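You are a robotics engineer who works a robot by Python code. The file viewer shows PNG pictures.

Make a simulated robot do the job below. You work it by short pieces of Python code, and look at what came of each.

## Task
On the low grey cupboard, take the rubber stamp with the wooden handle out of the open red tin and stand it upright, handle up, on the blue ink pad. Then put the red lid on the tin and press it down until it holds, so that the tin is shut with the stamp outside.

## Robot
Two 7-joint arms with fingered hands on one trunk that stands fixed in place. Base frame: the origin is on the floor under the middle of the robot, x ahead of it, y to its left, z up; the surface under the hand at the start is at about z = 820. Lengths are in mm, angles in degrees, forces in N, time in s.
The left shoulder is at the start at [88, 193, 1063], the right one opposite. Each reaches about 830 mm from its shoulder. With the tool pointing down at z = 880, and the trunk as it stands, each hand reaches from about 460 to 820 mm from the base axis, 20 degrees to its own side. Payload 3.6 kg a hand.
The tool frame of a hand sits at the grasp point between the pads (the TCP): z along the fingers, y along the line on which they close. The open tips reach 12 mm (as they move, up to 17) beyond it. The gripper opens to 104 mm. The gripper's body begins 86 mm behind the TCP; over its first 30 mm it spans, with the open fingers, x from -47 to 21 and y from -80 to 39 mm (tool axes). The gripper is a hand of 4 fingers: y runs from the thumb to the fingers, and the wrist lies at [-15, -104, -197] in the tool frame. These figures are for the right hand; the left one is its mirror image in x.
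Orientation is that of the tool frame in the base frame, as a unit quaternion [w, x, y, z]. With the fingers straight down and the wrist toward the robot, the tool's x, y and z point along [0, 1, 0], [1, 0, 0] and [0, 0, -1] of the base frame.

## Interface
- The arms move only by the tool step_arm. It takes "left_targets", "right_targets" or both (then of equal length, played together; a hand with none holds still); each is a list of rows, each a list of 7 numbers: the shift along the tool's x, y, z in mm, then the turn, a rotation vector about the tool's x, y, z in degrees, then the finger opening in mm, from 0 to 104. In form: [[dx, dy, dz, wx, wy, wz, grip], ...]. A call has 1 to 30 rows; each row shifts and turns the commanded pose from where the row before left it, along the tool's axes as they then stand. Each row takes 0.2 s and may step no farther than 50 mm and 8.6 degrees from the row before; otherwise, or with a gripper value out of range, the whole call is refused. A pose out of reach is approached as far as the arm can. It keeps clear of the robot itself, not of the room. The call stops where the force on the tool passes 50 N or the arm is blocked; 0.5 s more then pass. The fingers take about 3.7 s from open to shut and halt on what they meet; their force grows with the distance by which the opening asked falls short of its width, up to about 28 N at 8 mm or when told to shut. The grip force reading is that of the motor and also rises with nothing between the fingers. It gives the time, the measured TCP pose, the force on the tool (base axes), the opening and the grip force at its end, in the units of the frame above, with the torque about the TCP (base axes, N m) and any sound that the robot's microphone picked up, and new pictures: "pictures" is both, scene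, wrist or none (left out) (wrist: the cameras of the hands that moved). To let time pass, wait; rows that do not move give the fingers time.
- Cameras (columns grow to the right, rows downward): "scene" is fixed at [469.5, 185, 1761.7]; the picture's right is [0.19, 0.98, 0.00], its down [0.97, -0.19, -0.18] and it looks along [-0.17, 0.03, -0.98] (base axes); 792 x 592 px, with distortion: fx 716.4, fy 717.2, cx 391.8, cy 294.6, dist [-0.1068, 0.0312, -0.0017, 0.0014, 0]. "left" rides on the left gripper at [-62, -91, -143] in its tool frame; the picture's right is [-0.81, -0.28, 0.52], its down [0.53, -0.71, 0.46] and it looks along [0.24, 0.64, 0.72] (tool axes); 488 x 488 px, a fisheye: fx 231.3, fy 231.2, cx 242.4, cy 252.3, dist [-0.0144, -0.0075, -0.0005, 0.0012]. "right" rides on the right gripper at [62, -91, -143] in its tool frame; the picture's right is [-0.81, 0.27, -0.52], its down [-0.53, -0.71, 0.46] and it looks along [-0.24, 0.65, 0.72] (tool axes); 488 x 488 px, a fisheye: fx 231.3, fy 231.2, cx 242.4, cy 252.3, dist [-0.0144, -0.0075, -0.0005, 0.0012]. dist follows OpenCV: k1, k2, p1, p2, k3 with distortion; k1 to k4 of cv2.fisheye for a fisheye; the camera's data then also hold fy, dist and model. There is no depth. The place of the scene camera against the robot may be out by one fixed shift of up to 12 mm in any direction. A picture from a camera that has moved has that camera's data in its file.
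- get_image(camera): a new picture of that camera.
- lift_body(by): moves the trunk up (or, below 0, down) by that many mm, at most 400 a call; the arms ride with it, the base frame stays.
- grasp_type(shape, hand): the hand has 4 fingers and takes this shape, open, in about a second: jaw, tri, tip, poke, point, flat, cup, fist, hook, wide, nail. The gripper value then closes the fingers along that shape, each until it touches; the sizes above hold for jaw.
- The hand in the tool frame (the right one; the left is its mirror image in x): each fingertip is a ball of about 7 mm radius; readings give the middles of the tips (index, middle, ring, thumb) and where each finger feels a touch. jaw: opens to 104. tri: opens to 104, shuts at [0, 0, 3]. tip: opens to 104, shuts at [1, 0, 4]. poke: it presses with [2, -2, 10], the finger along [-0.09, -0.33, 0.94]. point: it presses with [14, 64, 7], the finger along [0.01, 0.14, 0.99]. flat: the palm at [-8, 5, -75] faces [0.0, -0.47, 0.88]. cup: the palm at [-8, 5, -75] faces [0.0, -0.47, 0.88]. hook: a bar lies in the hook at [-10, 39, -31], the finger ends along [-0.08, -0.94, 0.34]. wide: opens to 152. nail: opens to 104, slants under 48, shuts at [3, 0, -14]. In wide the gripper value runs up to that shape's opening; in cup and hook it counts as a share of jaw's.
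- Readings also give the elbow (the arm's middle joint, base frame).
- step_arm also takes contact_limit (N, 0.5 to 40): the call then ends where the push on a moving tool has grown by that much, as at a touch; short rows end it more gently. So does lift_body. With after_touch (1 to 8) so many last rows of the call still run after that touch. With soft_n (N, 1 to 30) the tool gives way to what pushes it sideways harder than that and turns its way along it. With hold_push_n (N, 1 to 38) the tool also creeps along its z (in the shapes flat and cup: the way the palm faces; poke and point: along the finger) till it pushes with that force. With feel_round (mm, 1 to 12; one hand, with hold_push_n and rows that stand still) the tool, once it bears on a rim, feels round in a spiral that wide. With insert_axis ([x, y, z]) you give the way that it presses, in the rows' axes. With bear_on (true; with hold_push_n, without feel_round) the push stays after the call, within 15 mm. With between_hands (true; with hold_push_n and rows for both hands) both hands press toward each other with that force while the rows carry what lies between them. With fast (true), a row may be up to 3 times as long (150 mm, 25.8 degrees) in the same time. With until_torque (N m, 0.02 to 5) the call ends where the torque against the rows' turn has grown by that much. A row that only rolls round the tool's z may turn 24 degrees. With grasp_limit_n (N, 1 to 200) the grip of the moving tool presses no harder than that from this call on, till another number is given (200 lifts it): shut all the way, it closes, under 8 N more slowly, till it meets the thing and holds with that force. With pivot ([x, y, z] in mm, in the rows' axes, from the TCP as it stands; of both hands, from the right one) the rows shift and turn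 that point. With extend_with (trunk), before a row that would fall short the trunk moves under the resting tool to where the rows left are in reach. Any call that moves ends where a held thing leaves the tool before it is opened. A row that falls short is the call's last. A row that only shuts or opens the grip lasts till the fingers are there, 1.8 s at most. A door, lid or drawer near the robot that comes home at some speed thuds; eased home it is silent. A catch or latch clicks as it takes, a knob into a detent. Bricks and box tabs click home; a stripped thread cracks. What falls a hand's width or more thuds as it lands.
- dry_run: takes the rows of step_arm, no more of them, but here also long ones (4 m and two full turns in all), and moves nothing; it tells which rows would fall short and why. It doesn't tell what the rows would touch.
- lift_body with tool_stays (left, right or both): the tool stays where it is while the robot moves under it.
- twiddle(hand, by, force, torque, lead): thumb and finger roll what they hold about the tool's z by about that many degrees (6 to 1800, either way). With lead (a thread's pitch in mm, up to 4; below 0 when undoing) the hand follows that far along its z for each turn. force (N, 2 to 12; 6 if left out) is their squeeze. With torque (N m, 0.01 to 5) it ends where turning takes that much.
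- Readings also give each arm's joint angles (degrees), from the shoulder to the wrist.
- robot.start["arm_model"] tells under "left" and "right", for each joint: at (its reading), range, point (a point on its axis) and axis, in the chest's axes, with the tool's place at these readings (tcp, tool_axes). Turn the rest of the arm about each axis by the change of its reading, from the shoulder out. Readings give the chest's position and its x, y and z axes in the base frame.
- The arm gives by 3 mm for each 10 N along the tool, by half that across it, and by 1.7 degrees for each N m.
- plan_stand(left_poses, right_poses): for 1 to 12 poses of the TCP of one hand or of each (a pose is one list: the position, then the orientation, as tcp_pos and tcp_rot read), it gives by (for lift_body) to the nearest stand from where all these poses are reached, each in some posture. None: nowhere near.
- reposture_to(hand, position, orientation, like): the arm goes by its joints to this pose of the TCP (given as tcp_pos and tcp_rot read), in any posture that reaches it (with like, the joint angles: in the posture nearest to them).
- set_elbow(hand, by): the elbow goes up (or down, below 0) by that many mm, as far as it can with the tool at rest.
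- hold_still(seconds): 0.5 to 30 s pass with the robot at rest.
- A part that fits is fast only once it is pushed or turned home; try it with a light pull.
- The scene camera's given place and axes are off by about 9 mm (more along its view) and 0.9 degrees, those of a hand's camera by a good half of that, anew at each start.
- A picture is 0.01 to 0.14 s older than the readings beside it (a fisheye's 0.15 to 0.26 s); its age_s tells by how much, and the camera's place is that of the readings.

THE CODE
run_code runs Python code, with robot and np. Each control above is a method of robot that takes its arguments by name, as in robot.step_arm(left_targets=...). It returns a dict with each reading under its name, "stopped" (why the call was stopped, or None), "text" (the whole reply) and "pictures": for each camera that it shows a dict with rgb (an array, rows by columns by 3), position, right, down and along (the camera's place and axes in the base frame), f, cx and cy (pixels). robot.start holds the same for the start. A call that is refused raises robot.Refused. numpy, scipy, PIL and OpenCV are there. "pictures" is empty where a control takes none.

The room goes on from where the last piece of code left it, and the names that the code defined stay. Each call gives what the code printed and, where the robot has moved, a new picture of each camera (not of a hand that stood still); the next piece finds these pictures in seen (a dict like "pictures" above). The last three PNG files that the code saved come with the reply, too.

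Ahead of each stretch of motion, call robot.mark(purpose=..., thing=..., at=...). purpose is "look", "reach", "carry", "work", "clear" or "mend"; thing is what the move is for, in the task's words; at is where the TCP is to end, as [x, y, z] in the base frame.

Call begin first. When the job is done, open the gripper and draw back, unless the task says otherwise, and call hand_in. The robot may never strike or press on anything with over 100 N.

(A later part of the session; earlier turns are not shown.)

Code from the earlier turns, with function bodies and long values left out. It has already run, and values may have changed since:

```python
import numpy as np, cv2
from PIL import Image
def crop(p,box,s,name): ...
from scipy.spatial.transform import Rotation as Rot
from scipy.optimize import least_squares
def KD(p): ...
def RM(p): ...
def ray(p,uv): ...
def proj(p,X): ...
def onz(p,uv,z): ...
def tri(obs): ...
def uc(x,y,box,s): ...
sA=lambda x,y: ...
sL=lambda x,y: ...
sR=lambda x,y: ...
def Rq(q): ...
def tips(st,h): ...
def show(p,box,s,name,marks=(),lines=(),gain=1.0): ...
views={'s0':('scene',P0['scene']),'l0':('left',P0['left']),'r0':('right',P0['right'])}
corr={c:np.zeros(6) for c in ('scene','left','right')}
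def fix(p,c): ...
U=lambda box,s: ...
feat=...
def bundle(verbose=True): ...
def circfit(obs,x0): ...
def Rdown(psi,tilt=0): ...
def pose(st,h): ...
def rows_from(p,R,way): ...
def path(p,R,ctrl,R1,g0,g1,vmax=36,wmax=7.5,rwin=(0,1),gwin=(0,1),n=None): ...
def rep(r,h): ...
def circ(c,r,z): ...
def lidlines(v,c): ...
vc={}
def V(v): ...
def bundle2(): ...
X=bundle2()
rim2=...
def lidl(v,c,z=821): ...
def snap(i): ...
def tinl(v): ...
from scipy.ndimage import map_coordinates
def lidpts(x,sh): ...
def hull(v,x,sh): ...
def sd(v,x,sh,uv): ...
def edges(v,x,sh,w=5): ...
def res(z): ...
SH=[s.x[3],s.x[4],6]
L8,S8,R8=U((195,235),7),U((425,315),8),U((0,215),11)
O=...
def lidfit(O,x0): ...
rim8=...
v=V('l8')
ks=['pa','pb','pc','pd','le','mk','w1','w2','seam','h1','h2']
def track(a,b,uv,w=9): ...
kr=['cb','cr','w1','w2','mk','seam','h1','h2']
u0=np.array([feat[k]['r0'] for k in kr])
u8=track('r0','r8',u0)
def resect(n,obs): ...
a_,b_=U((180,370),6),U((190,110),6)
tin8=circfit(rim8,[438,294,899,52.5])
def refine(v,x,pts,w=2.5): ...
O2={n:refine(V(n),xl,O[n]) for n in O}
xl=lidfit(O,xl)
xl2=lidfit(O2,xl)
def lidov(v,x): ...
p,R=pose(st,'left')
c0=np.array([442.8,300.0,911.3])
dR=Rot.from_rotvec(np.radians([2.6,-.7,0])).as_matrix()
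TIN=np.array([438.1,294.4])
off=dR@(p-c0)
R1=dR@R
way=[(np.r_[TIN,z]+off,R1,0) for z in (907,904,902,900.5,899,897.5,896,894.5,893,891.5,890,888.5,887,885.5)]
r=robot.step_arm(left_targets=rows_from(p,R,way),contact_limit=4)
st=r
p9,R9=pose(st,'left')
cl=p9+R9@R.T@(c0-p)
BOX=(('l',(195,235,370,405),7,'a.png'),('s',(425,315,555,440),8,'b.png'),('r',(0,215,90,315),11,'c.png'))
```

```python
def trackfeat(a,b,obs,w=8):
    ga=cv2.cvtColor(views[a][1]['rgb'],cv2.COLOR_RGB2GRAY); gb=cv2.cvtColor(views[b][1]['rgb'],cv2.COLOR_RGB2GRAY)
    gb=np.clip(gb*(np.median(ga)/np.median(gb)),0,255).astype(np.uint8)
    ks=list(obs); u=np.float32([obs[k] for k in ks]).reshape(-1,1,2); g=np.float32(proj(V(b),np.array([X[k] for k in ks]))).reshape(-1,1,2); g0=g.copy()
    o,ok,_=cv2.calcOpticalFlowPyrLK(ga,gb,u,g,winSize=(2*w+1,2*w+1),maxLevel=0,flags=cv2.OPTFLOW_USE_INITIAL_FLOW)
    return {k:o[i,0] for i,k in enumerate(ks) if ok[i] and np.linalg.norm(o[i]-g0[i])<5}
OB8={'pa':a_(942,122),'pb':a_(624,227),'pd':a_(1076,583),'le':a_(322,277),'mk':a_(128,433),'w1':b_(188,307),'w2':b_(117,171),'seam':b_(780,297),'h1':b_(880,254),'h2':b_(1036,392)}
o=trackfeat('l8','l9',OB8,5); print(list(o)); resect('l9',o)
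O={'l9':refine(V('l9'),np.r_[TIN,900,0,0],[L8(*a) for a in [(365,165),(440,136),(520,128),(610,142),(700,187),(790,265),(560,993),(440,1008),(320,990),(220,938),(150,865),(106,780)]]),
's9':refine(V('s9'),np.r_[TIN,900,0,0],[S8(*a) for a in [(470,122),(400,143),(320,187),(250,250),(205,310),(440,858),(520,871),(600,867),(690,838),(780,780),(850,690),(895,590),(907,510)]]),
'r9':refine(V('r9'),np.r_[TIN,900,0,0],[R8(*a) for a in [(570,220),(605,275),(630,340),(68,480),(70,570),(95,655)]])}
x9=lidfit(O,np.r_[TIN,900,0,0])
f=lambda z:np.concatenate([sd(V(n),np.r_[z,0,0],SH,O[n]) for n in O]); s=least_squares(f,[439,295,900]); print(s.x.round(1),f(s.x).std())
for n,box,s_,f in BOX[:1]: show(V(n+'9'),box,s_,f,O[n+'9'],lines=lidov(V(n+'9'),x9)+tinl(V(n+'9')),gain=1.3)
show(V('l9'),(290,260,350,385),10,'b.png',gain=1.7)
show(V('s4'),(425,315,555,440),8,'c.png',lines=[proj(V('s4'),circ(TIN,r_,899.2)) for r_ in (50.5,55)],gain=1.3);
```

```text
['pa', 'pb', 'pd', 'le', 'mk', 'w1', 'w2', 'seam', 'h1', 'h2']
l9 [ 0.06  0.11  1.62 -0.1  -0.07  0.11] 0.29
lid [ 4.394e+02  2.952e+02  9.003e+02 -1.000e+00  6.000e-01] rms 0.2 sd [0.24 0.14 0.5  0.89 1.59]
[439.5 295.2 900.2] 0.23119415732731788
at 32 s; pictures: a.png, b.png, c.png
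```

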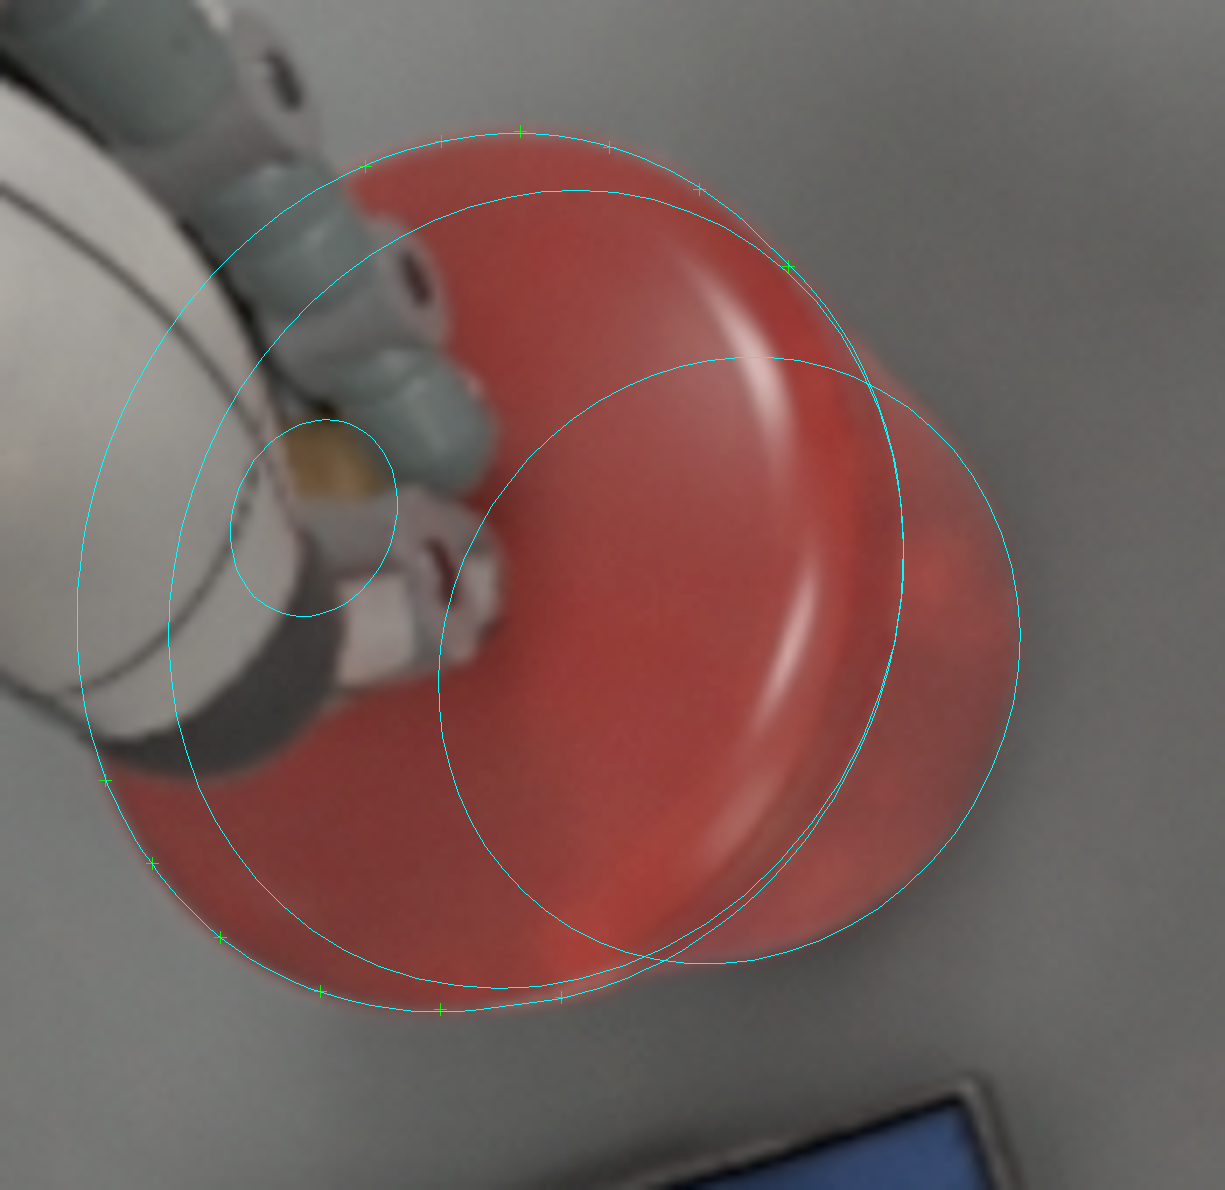

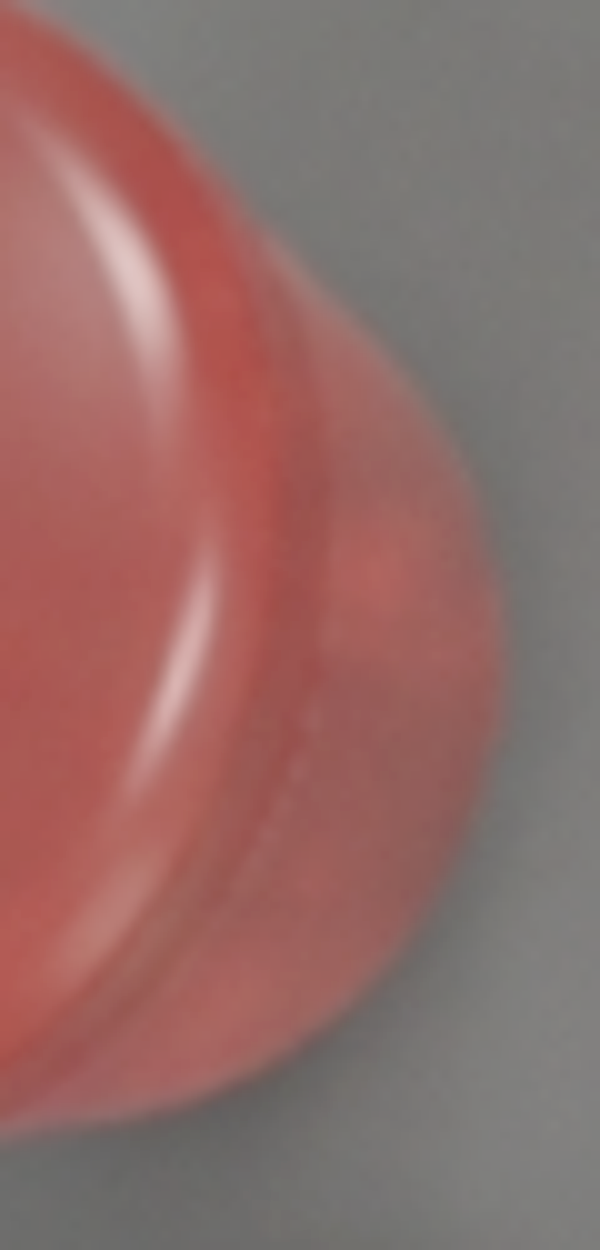

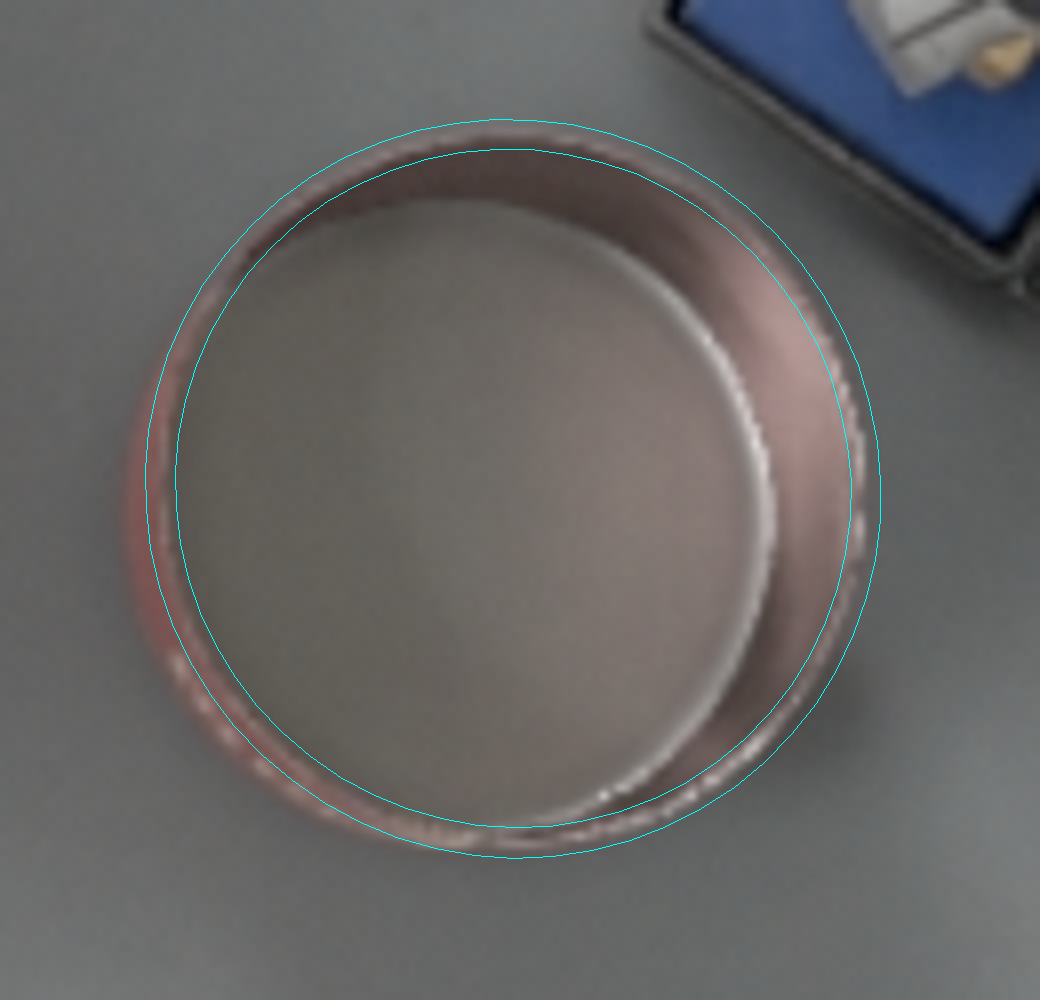

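```python
p,R=pose(st,'left'); d=np.array([-1.7,-1.4,0])
robot.mark(purpose='work',thing='red lid',at=[float(v) for v in (p+d-[0,0,11]).round(1)])
way=[(p+d*.7+[0,0,.8],R,0),(p+d+[0,0,.3],R,0)]+[(p+d-[0,0,z],R,0) for z in (1,2.5,4,6,8,10,12,14,16)]
r=robot.step_arm(left_targets=rows_from(p,R,way),contact_limit=7); rep(r,'left'); st=r
def look(i,z):
    snap(i); vc['r%d'%i]=vc['r8']; vc['l%d'%i]=vc['l9']
    resect('l%d'%i,trackfeat('l8','l%d'%i,OB8,5))
    x=np.r_[TIN,z,0,0]
    for n,box,s_,f in BOX: v=V(n+str(i)); show(v,box,s_,f,lines=lidov(v,x)+tinl(v)[1:],gain=1.3)
look(10,st['left_tcp_pos'][2]-36.2)
```

```text
clock: 34.8
left_tcp_pos: [435.2, 283.5, 923.3]
left_tcp_rot: [-0.019, 0.913, 0.407, 0.016]
left_wrist_force: [-0.5, -0.2, 0.3]
left_moment: [0.03, 0.02, 0.04]
left_finger_gap: 7.0
left_grasp_force: 14.0
left_shape: tri
left_fingertips: [[-7.5, -2.0, 1.6], [8.8, 7.9, 3.1], [24.6, -4.0, -64.4], [-1.8, -17.1, 2.0]]
left_touch: [[-1.2, -2.8, -0.3], [9.2, 5.5, 3.7], -, [-1.5, -15.1, 3.6]]
left_joint angles: [12.2, 91.9, 34.0, 125.8, 99.0, -62.5, -5.6]
left_elbow: [124.5, 505.1, 1077.1]
left joints allow a turn about the tool's z of: [180.0, -160.0]
trunk travel left (down, up): [-291.0, 245.0]
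chest position: [72.0, -1.3, 1073.1]
chest axes: [[0.8224, 0.0, -0.569], [0.0, 1.0, 0.0], [0.569, 0.0, 0.8224]]
heard: snap
stopped in row 11 (left hand): the force on the tool changed by as much as was asked; the commanded pose now lies on the row's line, as far along as the tool got
stopped stopped in row 11 (left hand): the force on the tool changed by as much as was asked; the commanded pose now lies on the row's line, as far along as the tool got
l10 [-0.31  0.04  1.23 -0.09 -0.06  0.15] 0.34
at 35 s; pictures: scene, left, a.png, b.png, c.png
```

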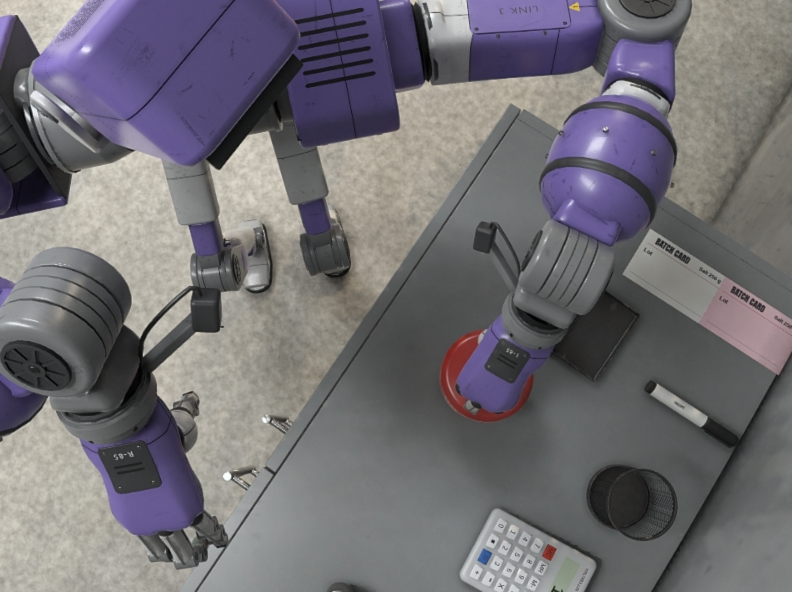

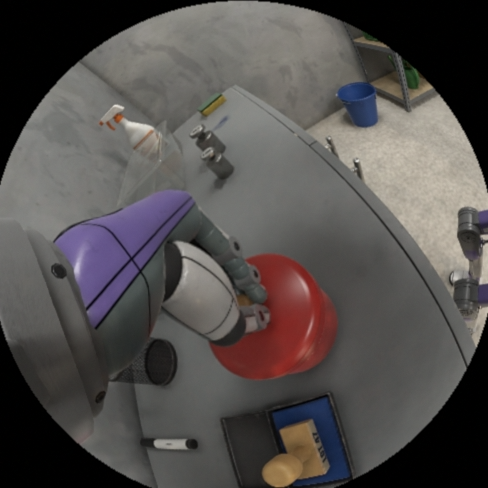

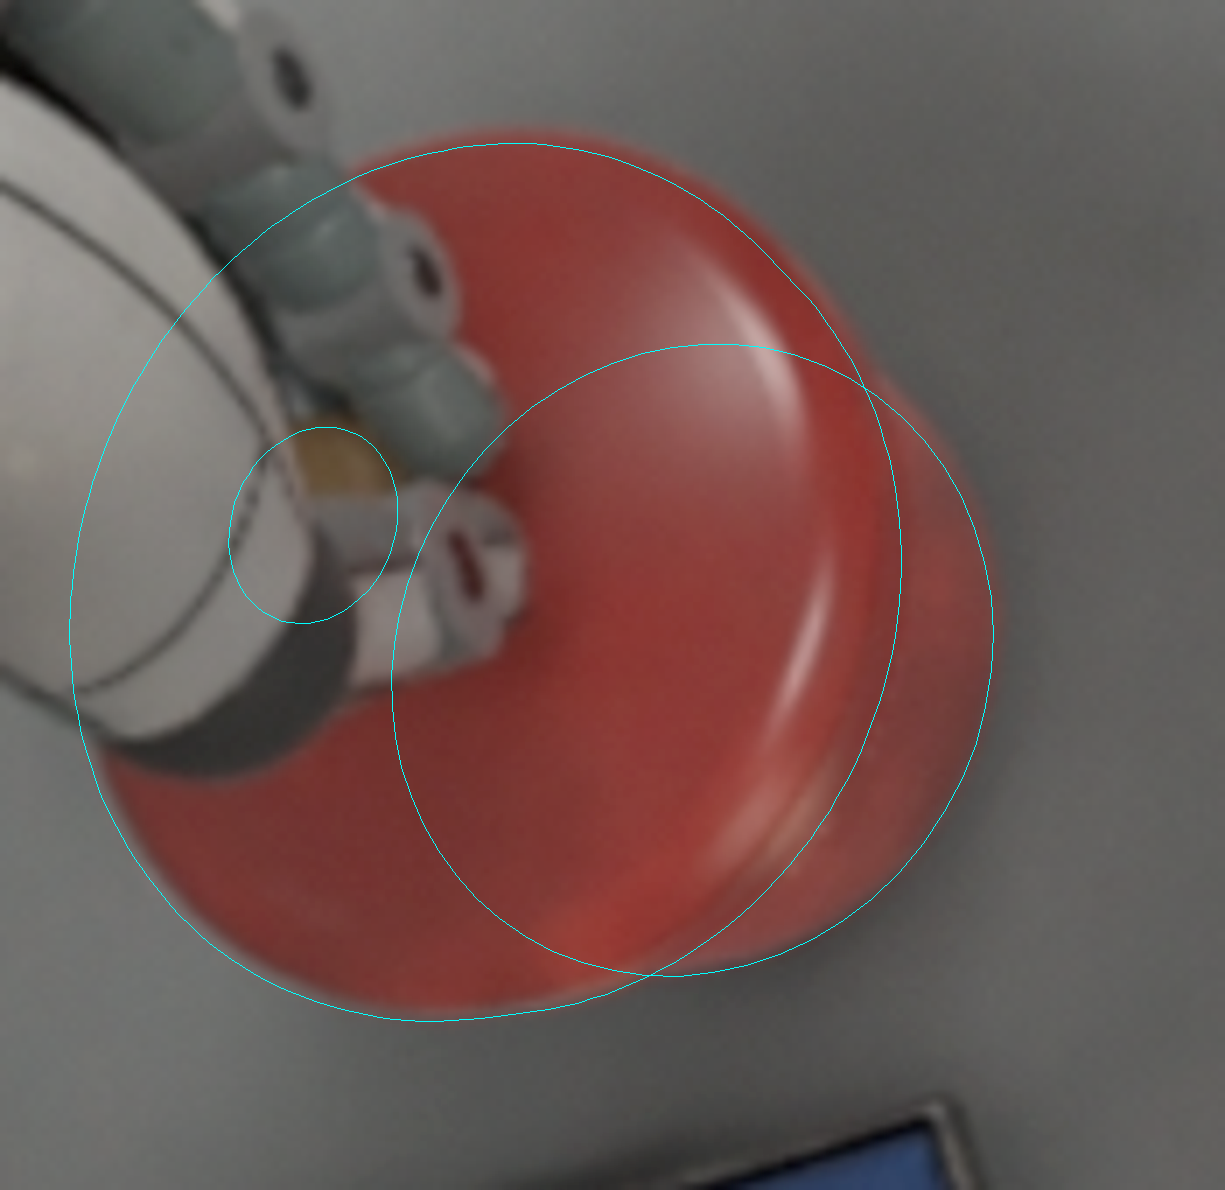

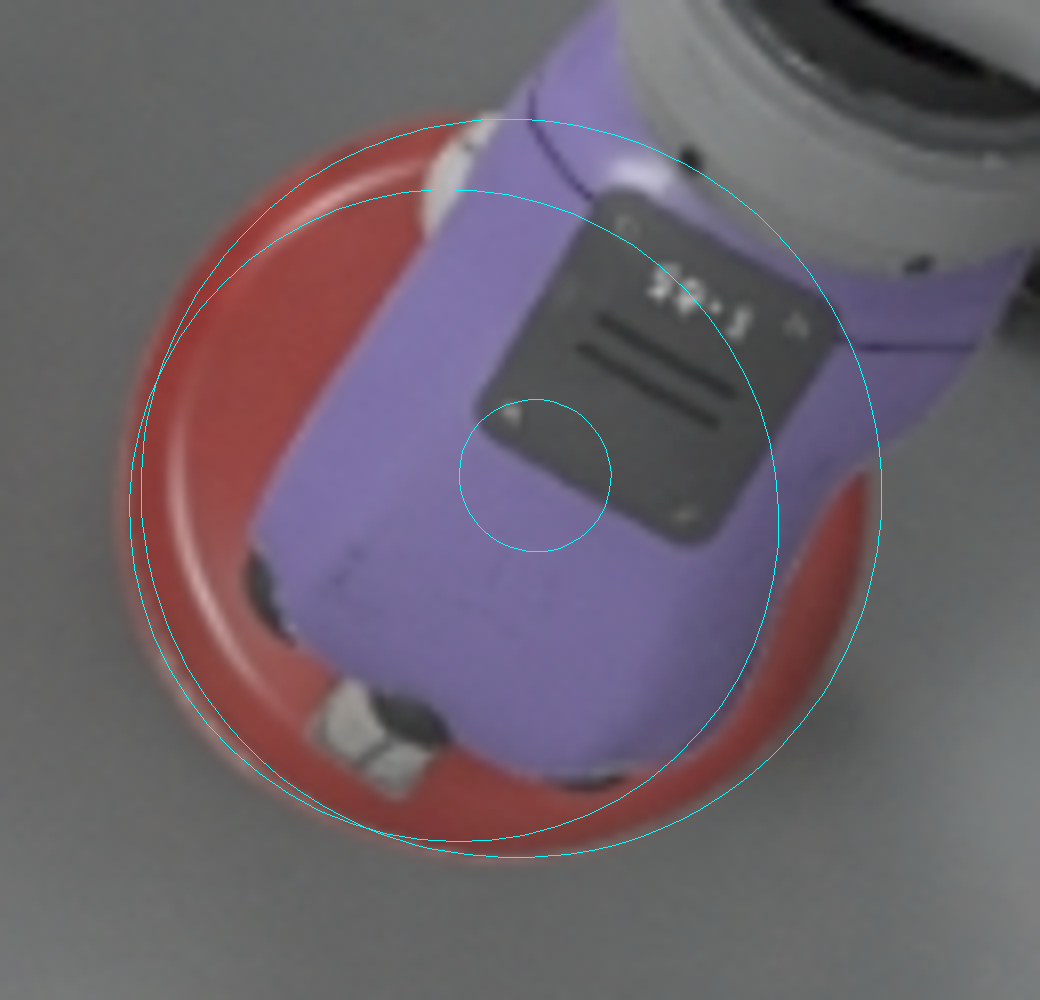

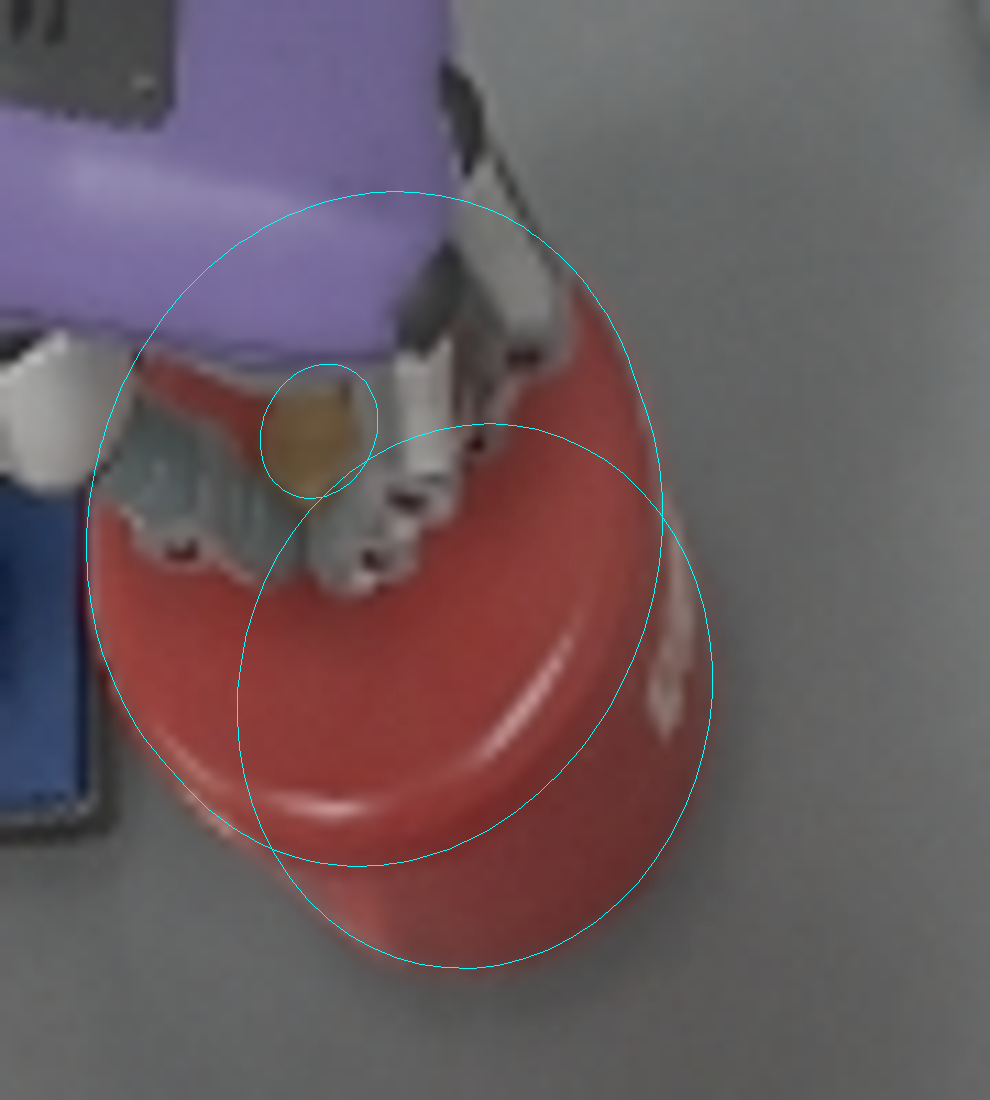

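```python
st10=st; p,R=pose(st,'left')
robot.mark(purpose='work',thing='red lid',at=[float(v) for v in (p-[0,0,2]).round(1)])
r=robot.step_arm(left_targets=rows_from(p,R,[(p-[0,0,z],R,0) for z in (2,4,5.5,7,8.5,10)]),contact_limit=16); rep(r,'left')
p1,R=pose(r,'left')
robot.mark(purpose='work',thing='red lid',at=[float(v) for v in (p+[0,0,6]).round(1)])
up=p[2]+6-p1[2]+max(0,r['left_wrist_force'][2])*.3
r=robot.step_arm(left_targets=rows_from(p1,R,[(p1+[0,0,up*k],R,0) for k in (.25,.5,.75,1,1,1,1)]),contact_limit=6); rep(r,'left'); st=r
snap(11)
for n,box,s_,f in (('l',(195,235,370,440),4,'a.png'),('r',(0,215,90,315),8,'c.png')):
    Image.fromarray(np.hstack([show(views[n+i][1],box,s_,f,gain=1.5) for i in ('10','11')])).save(f)
```

```text
clock: 36.7
left_tcp_pos: [434.4, 284.2, 923.5]
left_tcp_rot: [-0.018, 0.913, 0.407, 0.016]
left_wrist_force: [0.6, 0.1, 3.9]
left_moment: [-0.03, 0.08, 0.01]
left_finger_gap: 7.5
left_grasp_force: 15.9
left_shape: tri
left_fingertips: [[-6.4, -3.4, -0.6], [11.9, 7.9, 3.4], [24.6, -4.0, -64.4], [0.1, -16.2, 2.8]]
left_touch: [-, [10.4, 5.6, 4.5], -, [1.1, -14.4, 3.0]]
left_joint angles: [12.5, 91.6, 33.9, 125.8, 99.1, -62.7, -5.8]
left_elbow: [120.2, 504.8, 1076.1]
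left joints allow a turn about the tool's z of: [180.0, -160.0]
trunk travel left (down, up): [-291.0, 245.0]
chest position: [72.0, -1.4, 1073.1]
chest axes: [[0.8224, 0.0, -0.5689], [0.0, 1.0, 0.0001], [0.5689, -0.0001, 0.8224]]
heard: pop
stopped in row 6 (left hand): the force on the tool changed by as much as was asked; the commanded pose now lies on the row's line, as far along as the tool got
stopped stopped in row 6 (left hand): the force on the tool changed by as much as was asked; the commanded pose now lies on the row's line, as far along as the tool got
clock: 38.6
left_tcp_pos: [433.7, 285.0, 928.3]
left_tcp_rot: [-0.018, 0.913, 0.407, 0.016]
left_wrist_force: [-0.7, 0.3, -1.4]
left_mean force: [0.05, 0.14, -0.75]
left_moment: [-0.02, 0.0, 0.0]
left_finger_gap: 7.4
left_grasp_force: 6.8
left_shape: tri
left_fingertips: [[-6.7, -0.8, 1.8], [8.9, 7.9, 3.8], [24.6, -4.0, -64.4], [1.2, -17.1, 3.1]]
left_touch: [-, [8.0, 5.2, 4.5], -, [2.0, -14.9, 1.8]]
left_joint angles: [13.0, 91.6, 34.3, 125.7, 99.5, -63.4, -5.8]
left_elbow: [120.2, 504.8, 1076.1]
left joints allow a turn about the tool's z of: [180.0, -160.0]
trunk travel left (down, up): [-291.0, 245.0]
chest position: [72.2, -1.3, 1073.2]
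chest axes: [[0.8223, 0.0, -0.569], [0.0, 1.0, 0.0], [0.569, 0.0, 0.8223]]
stopped None
at 39 s; pictures: scene, left, a.png, c.png
```

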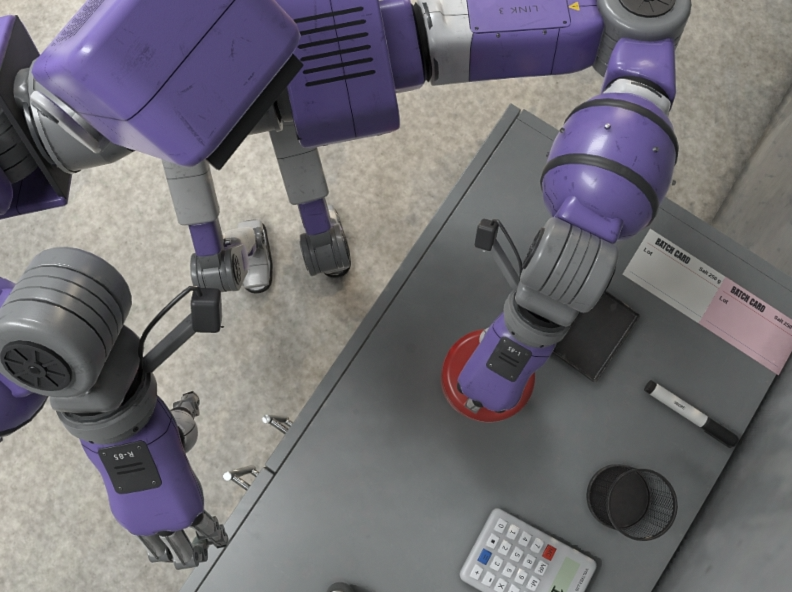

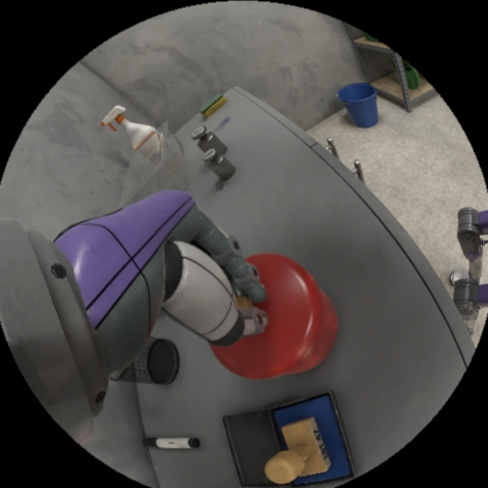

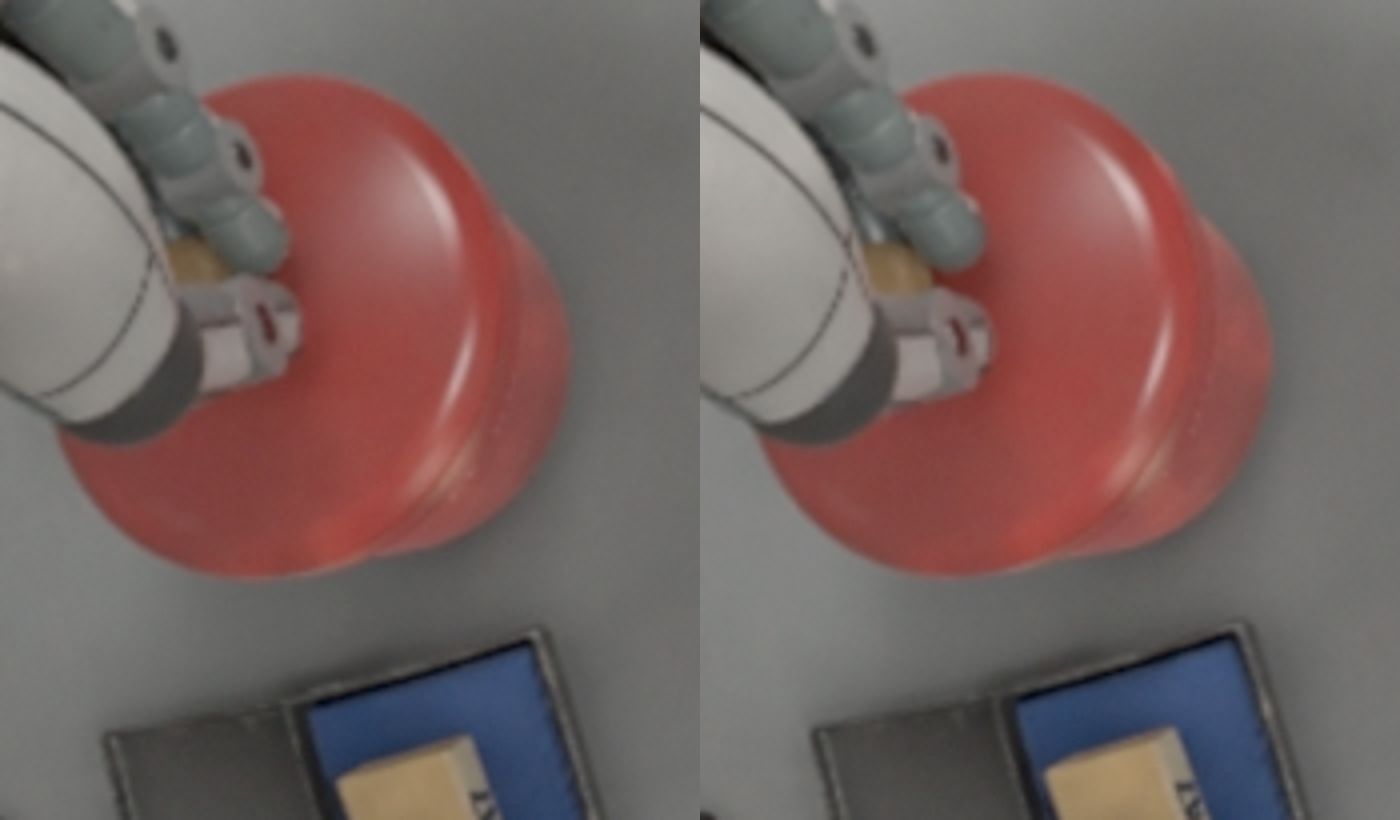

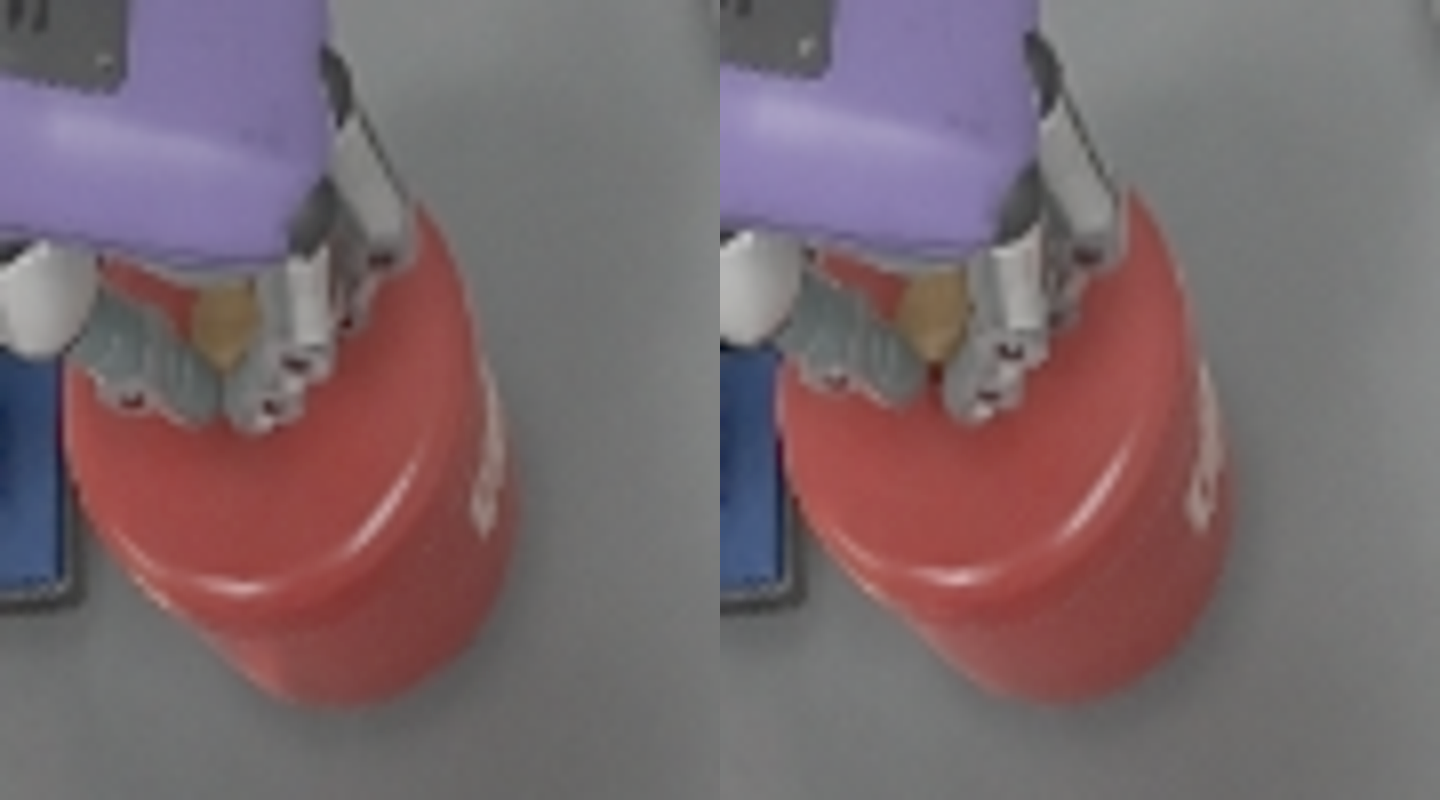

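```python
Rc=U((0,215),8)
u=np.array([Rc(486,505),Rc(490,440),Rc(240,586),Rc(390,505),feat['cb']['r0'],feat['seam']['r0']])
for a,b in (('r8','r9'),('r9','r10'),('r10','r11')): print(a,b,(track(a,b,u,3)-u).round(2).tolist())
v=V('r11'); print('per 4 mm up',proj(v,[470,250,864])-proj(v,[470,250,860]))
def lidauto(i,x0):
    O={}
    for n,pts in (('l',[L8(*a) for a in [(375,160),(440,136),(520,128),(610,138),(700,175),(790,250),(560,993),(440,1008),(320,988),(220,930),(150,855),(110,780)]]),):
        O[n+str(i)]=refine(V(n+str(i)),x0,pts,3.5)
    for n,angs in (('s',[10,25,40,55,70,85,225,240,252]),('r',[-48,-38,-28])):
        v=V(n+str(i)); q,e=hull(v,x0,SH); c=q.mean(0); pts=[]
        for a in np.radians(angs):
            d=np.array([np.cos(a),np.sin(a)]); den=e[:,:2]@d; pts.append(c+d*(-(e[:,:2]@c+e[:,2])/den)[den>0].min())
        O[n+str(i)]=refine(v,x0,pts,3.5)
    return lidfit(O,x0),O
vc['r11']=vc['r8']; vc['l11']=vc['l10']; resect('l11',trackfeat('l8','l11',OB8,5))
x10,_=lidauto(10,np.array([437.5,292,887,0,0])); x11,O=lidauto(11,np.array([437.5,294,891,0,0]))
for n,box,s_,f in BOX: v=V(n+'11'); show(v,box,s_,f,O[n+'11'],lines=lidov(v,x11)+tinl(v)[1:],gain=1.3)
```

```text
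r8 r9 [[-0.14, -0.18], [-0.29, -0.01], [-34.29, -0.89], [296.02, -268.72], [-0.16, -0.1], [-0.06, 0.03]]
r9 r10 [[0.19, 0.73], [0.41, -3.12], [1.84, 4.18], [3.89, 1.97], [-0.0, 0.0], [-0.03, -0.06]]
r10 r11 [[-0.56, -0.52], [-0.46, 0.27], [-0.37, -1.32], [-0.98, -1.72], [0.02, 0.08], [-0.0, 0.1]]
per 4 mm up [-0.34143059 -0.84256323]
l11 [ 0.16  0.12  1.09 -0.05 -0.11  0.11] 0.33
lid [ 4.374e+02  2.927e+02  8.872e+02 -8.000e-01 -1.700e+00] rms 0.18 sd [0.32  0.15  0.595 0.89  2.095]
lid [437.9 293.7 891.   -1.9  -3.3] rms 0.2 sd [0.33 0.15 0.59 0.97 2.26]
at 39 s; pictures: a.png, b.png, c.png
```

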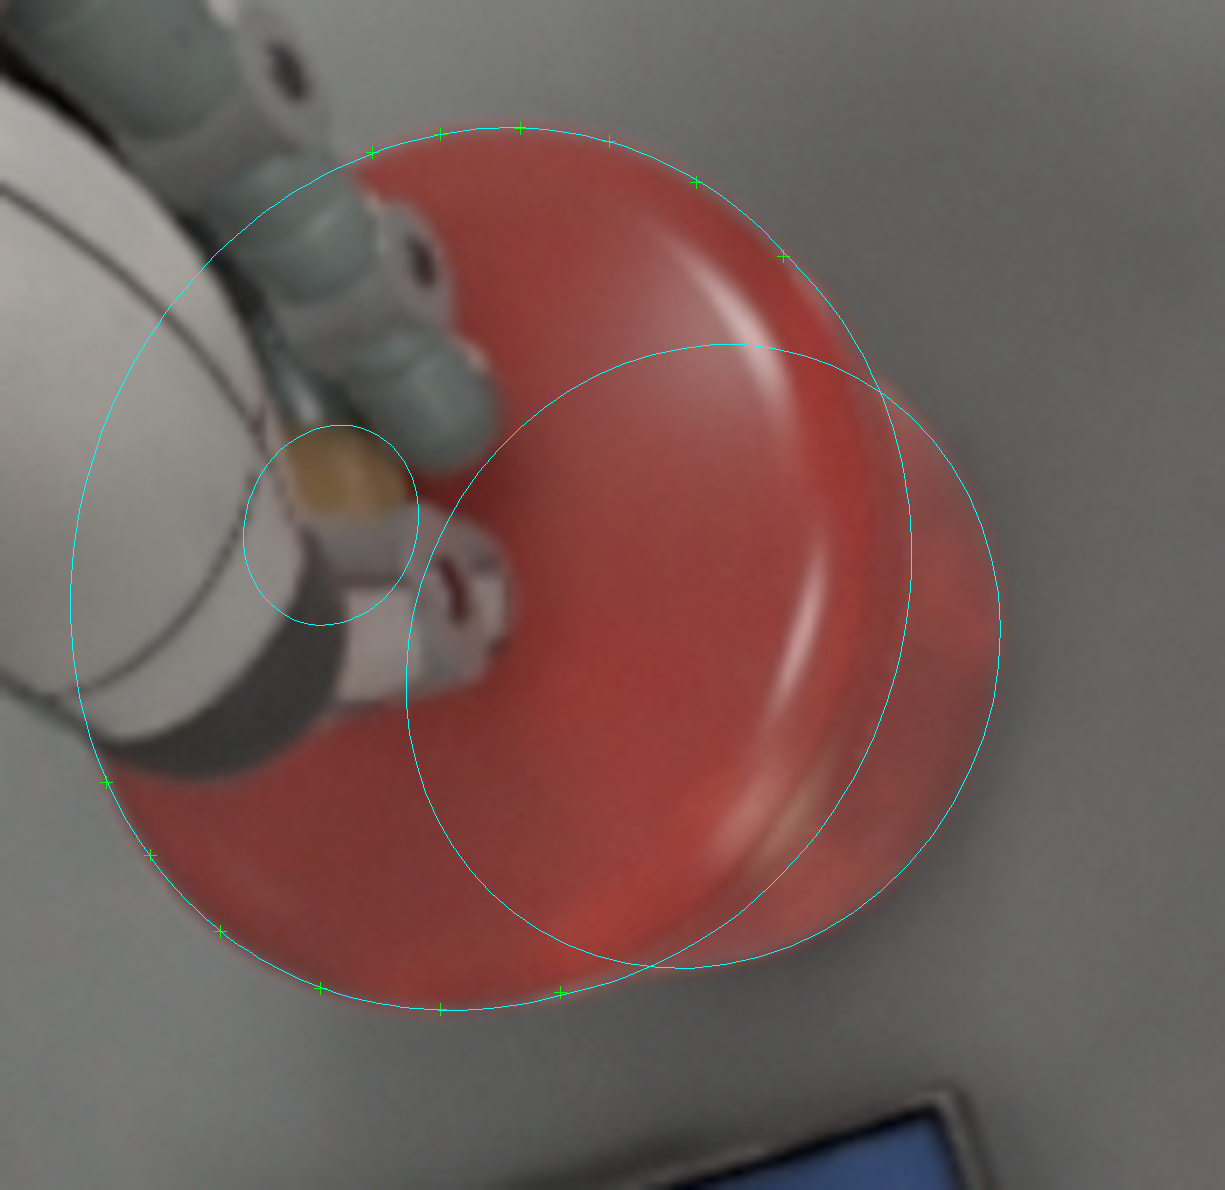

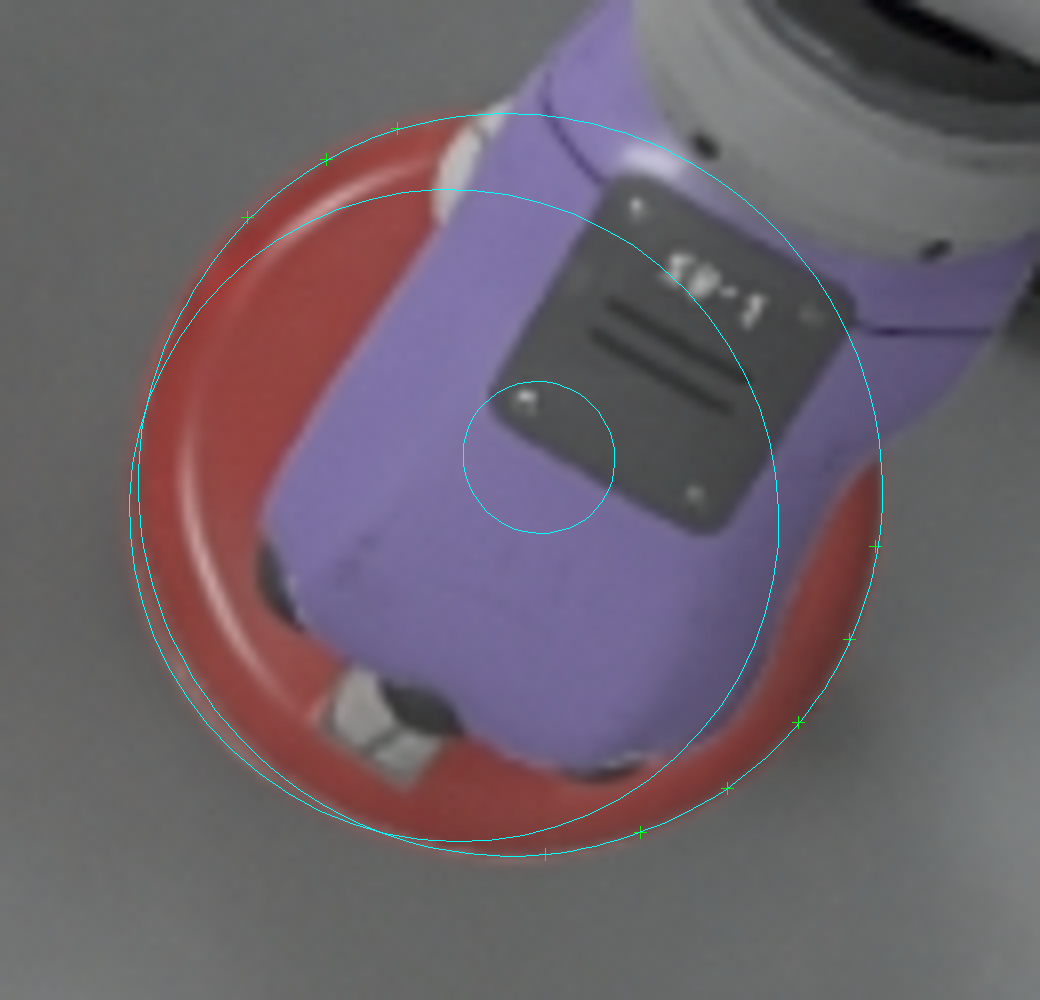

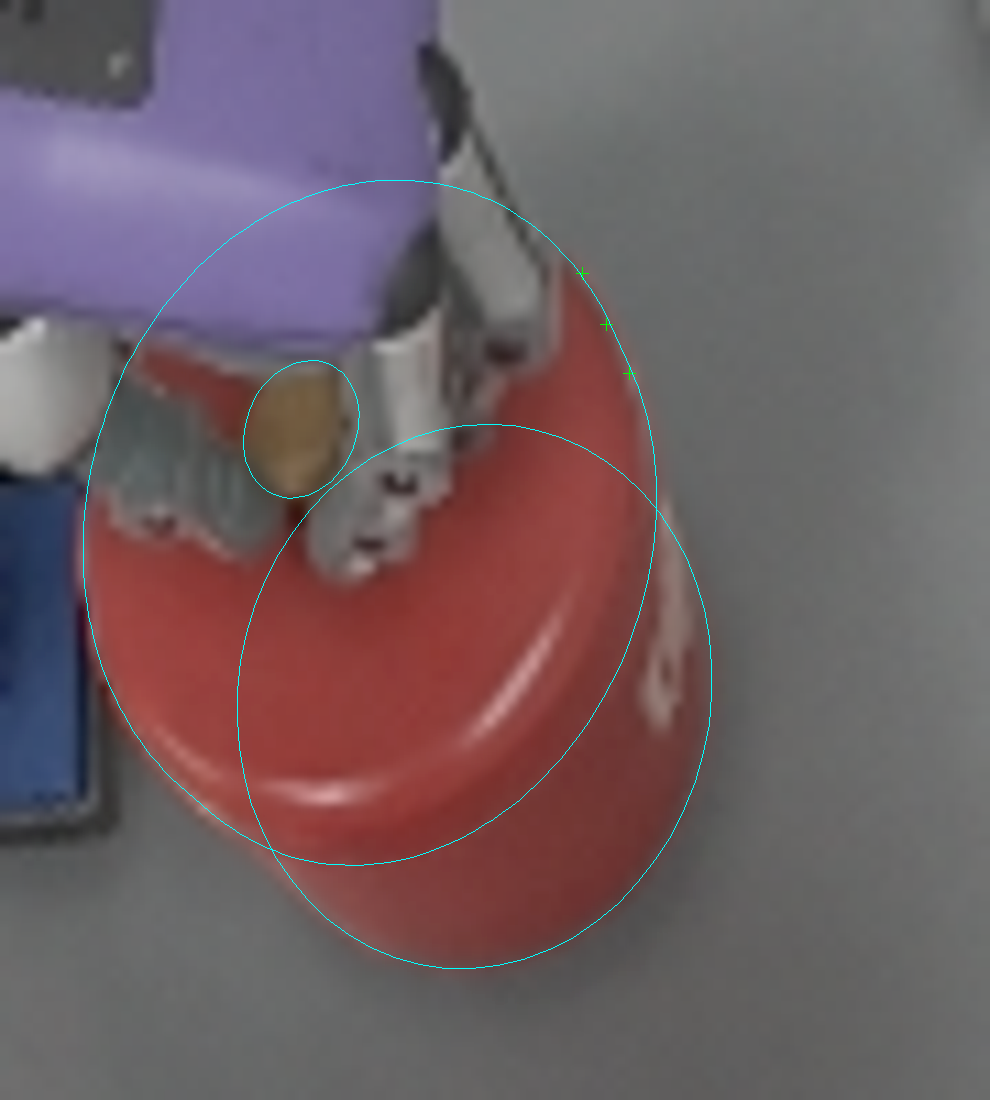

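```python
st11=st; p,R=pose(st,'left')
robot.mark(purpose='work',thing='red lid',at=[float(v) for v in (p+[0,0,14]).round(1)])
r=robot.step_arm(left_targets=rows_from(p,R,[(p+[0,0,z],R,0) for z in (3,8,12,14,14,14)])); rep(r,'left'); st=r
snap(12); vc['r12']=vc['r8']; vc['l12']=vc['l11']; resect('l12',trackfeat('l8','l12',OB8,5))
x12,O=lidauto(12,np.array([438,294,905,0,0]))
for n,box,s_,f in BOX: v=V(n+'12'); show(v,box,s_,f,O[n+'12'],lines=lidov(v,x12)+tinl(v)[1:],gain=1.3)
```

```text
clock: 40.0
left_tcp_pos: [434.4, 284.1, 944.2]
left_tcp_rot: [-0.018, 0.913, 0.407, 0.016]
left_wrist_force: [0.3, -0.1, -0.5]
left_mean force: [-0.1, 0.39, -0.54]
left_moment: [-0.03, 0.05, -0.02]
left_finger_gap: 7.3
left_grasp_force: 7.0
left_shape: tri
left_fingertips: [[-6.6, -0.5, 2.9], [9.2, 7.0, 3.1], [24.6, -4.0, -64.4], [-0.1, -19.0, 3.3]]
left_touch: [-, [9.0, 4.4, 5.1], -, [3.1, -14.2, 0.9]]
left_joint angles: [14.4, 92.6, 35.4, 124.9, 101.6, -64.9, -5.7]
left_elbow: [121.4, 504.6, 1082.4]
left joints allow a turn about the tool's z of: [180.0, -160.0]
trunk travel left (down, up): [-291.0, 245.0]
chest position: [72.2, -1.3, 1073.2]
chest axes: [[0.8223, 0.0, -0.569], [0.0, 1.0, 0.0], [0.569, 0.0, 0.8223]]
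stopped None
l12 [ 0.28 -0.74  1.59 -0.04 -0.1   0.11] 0.28
lid [437.6 295.1 906.5  -1.5  -3.4] rms 0.2 sd [0.3   0.15  0.57  0.985 2.17 ]
at 40 s; pictures: scene, left, a.png, b.png, c.png
```

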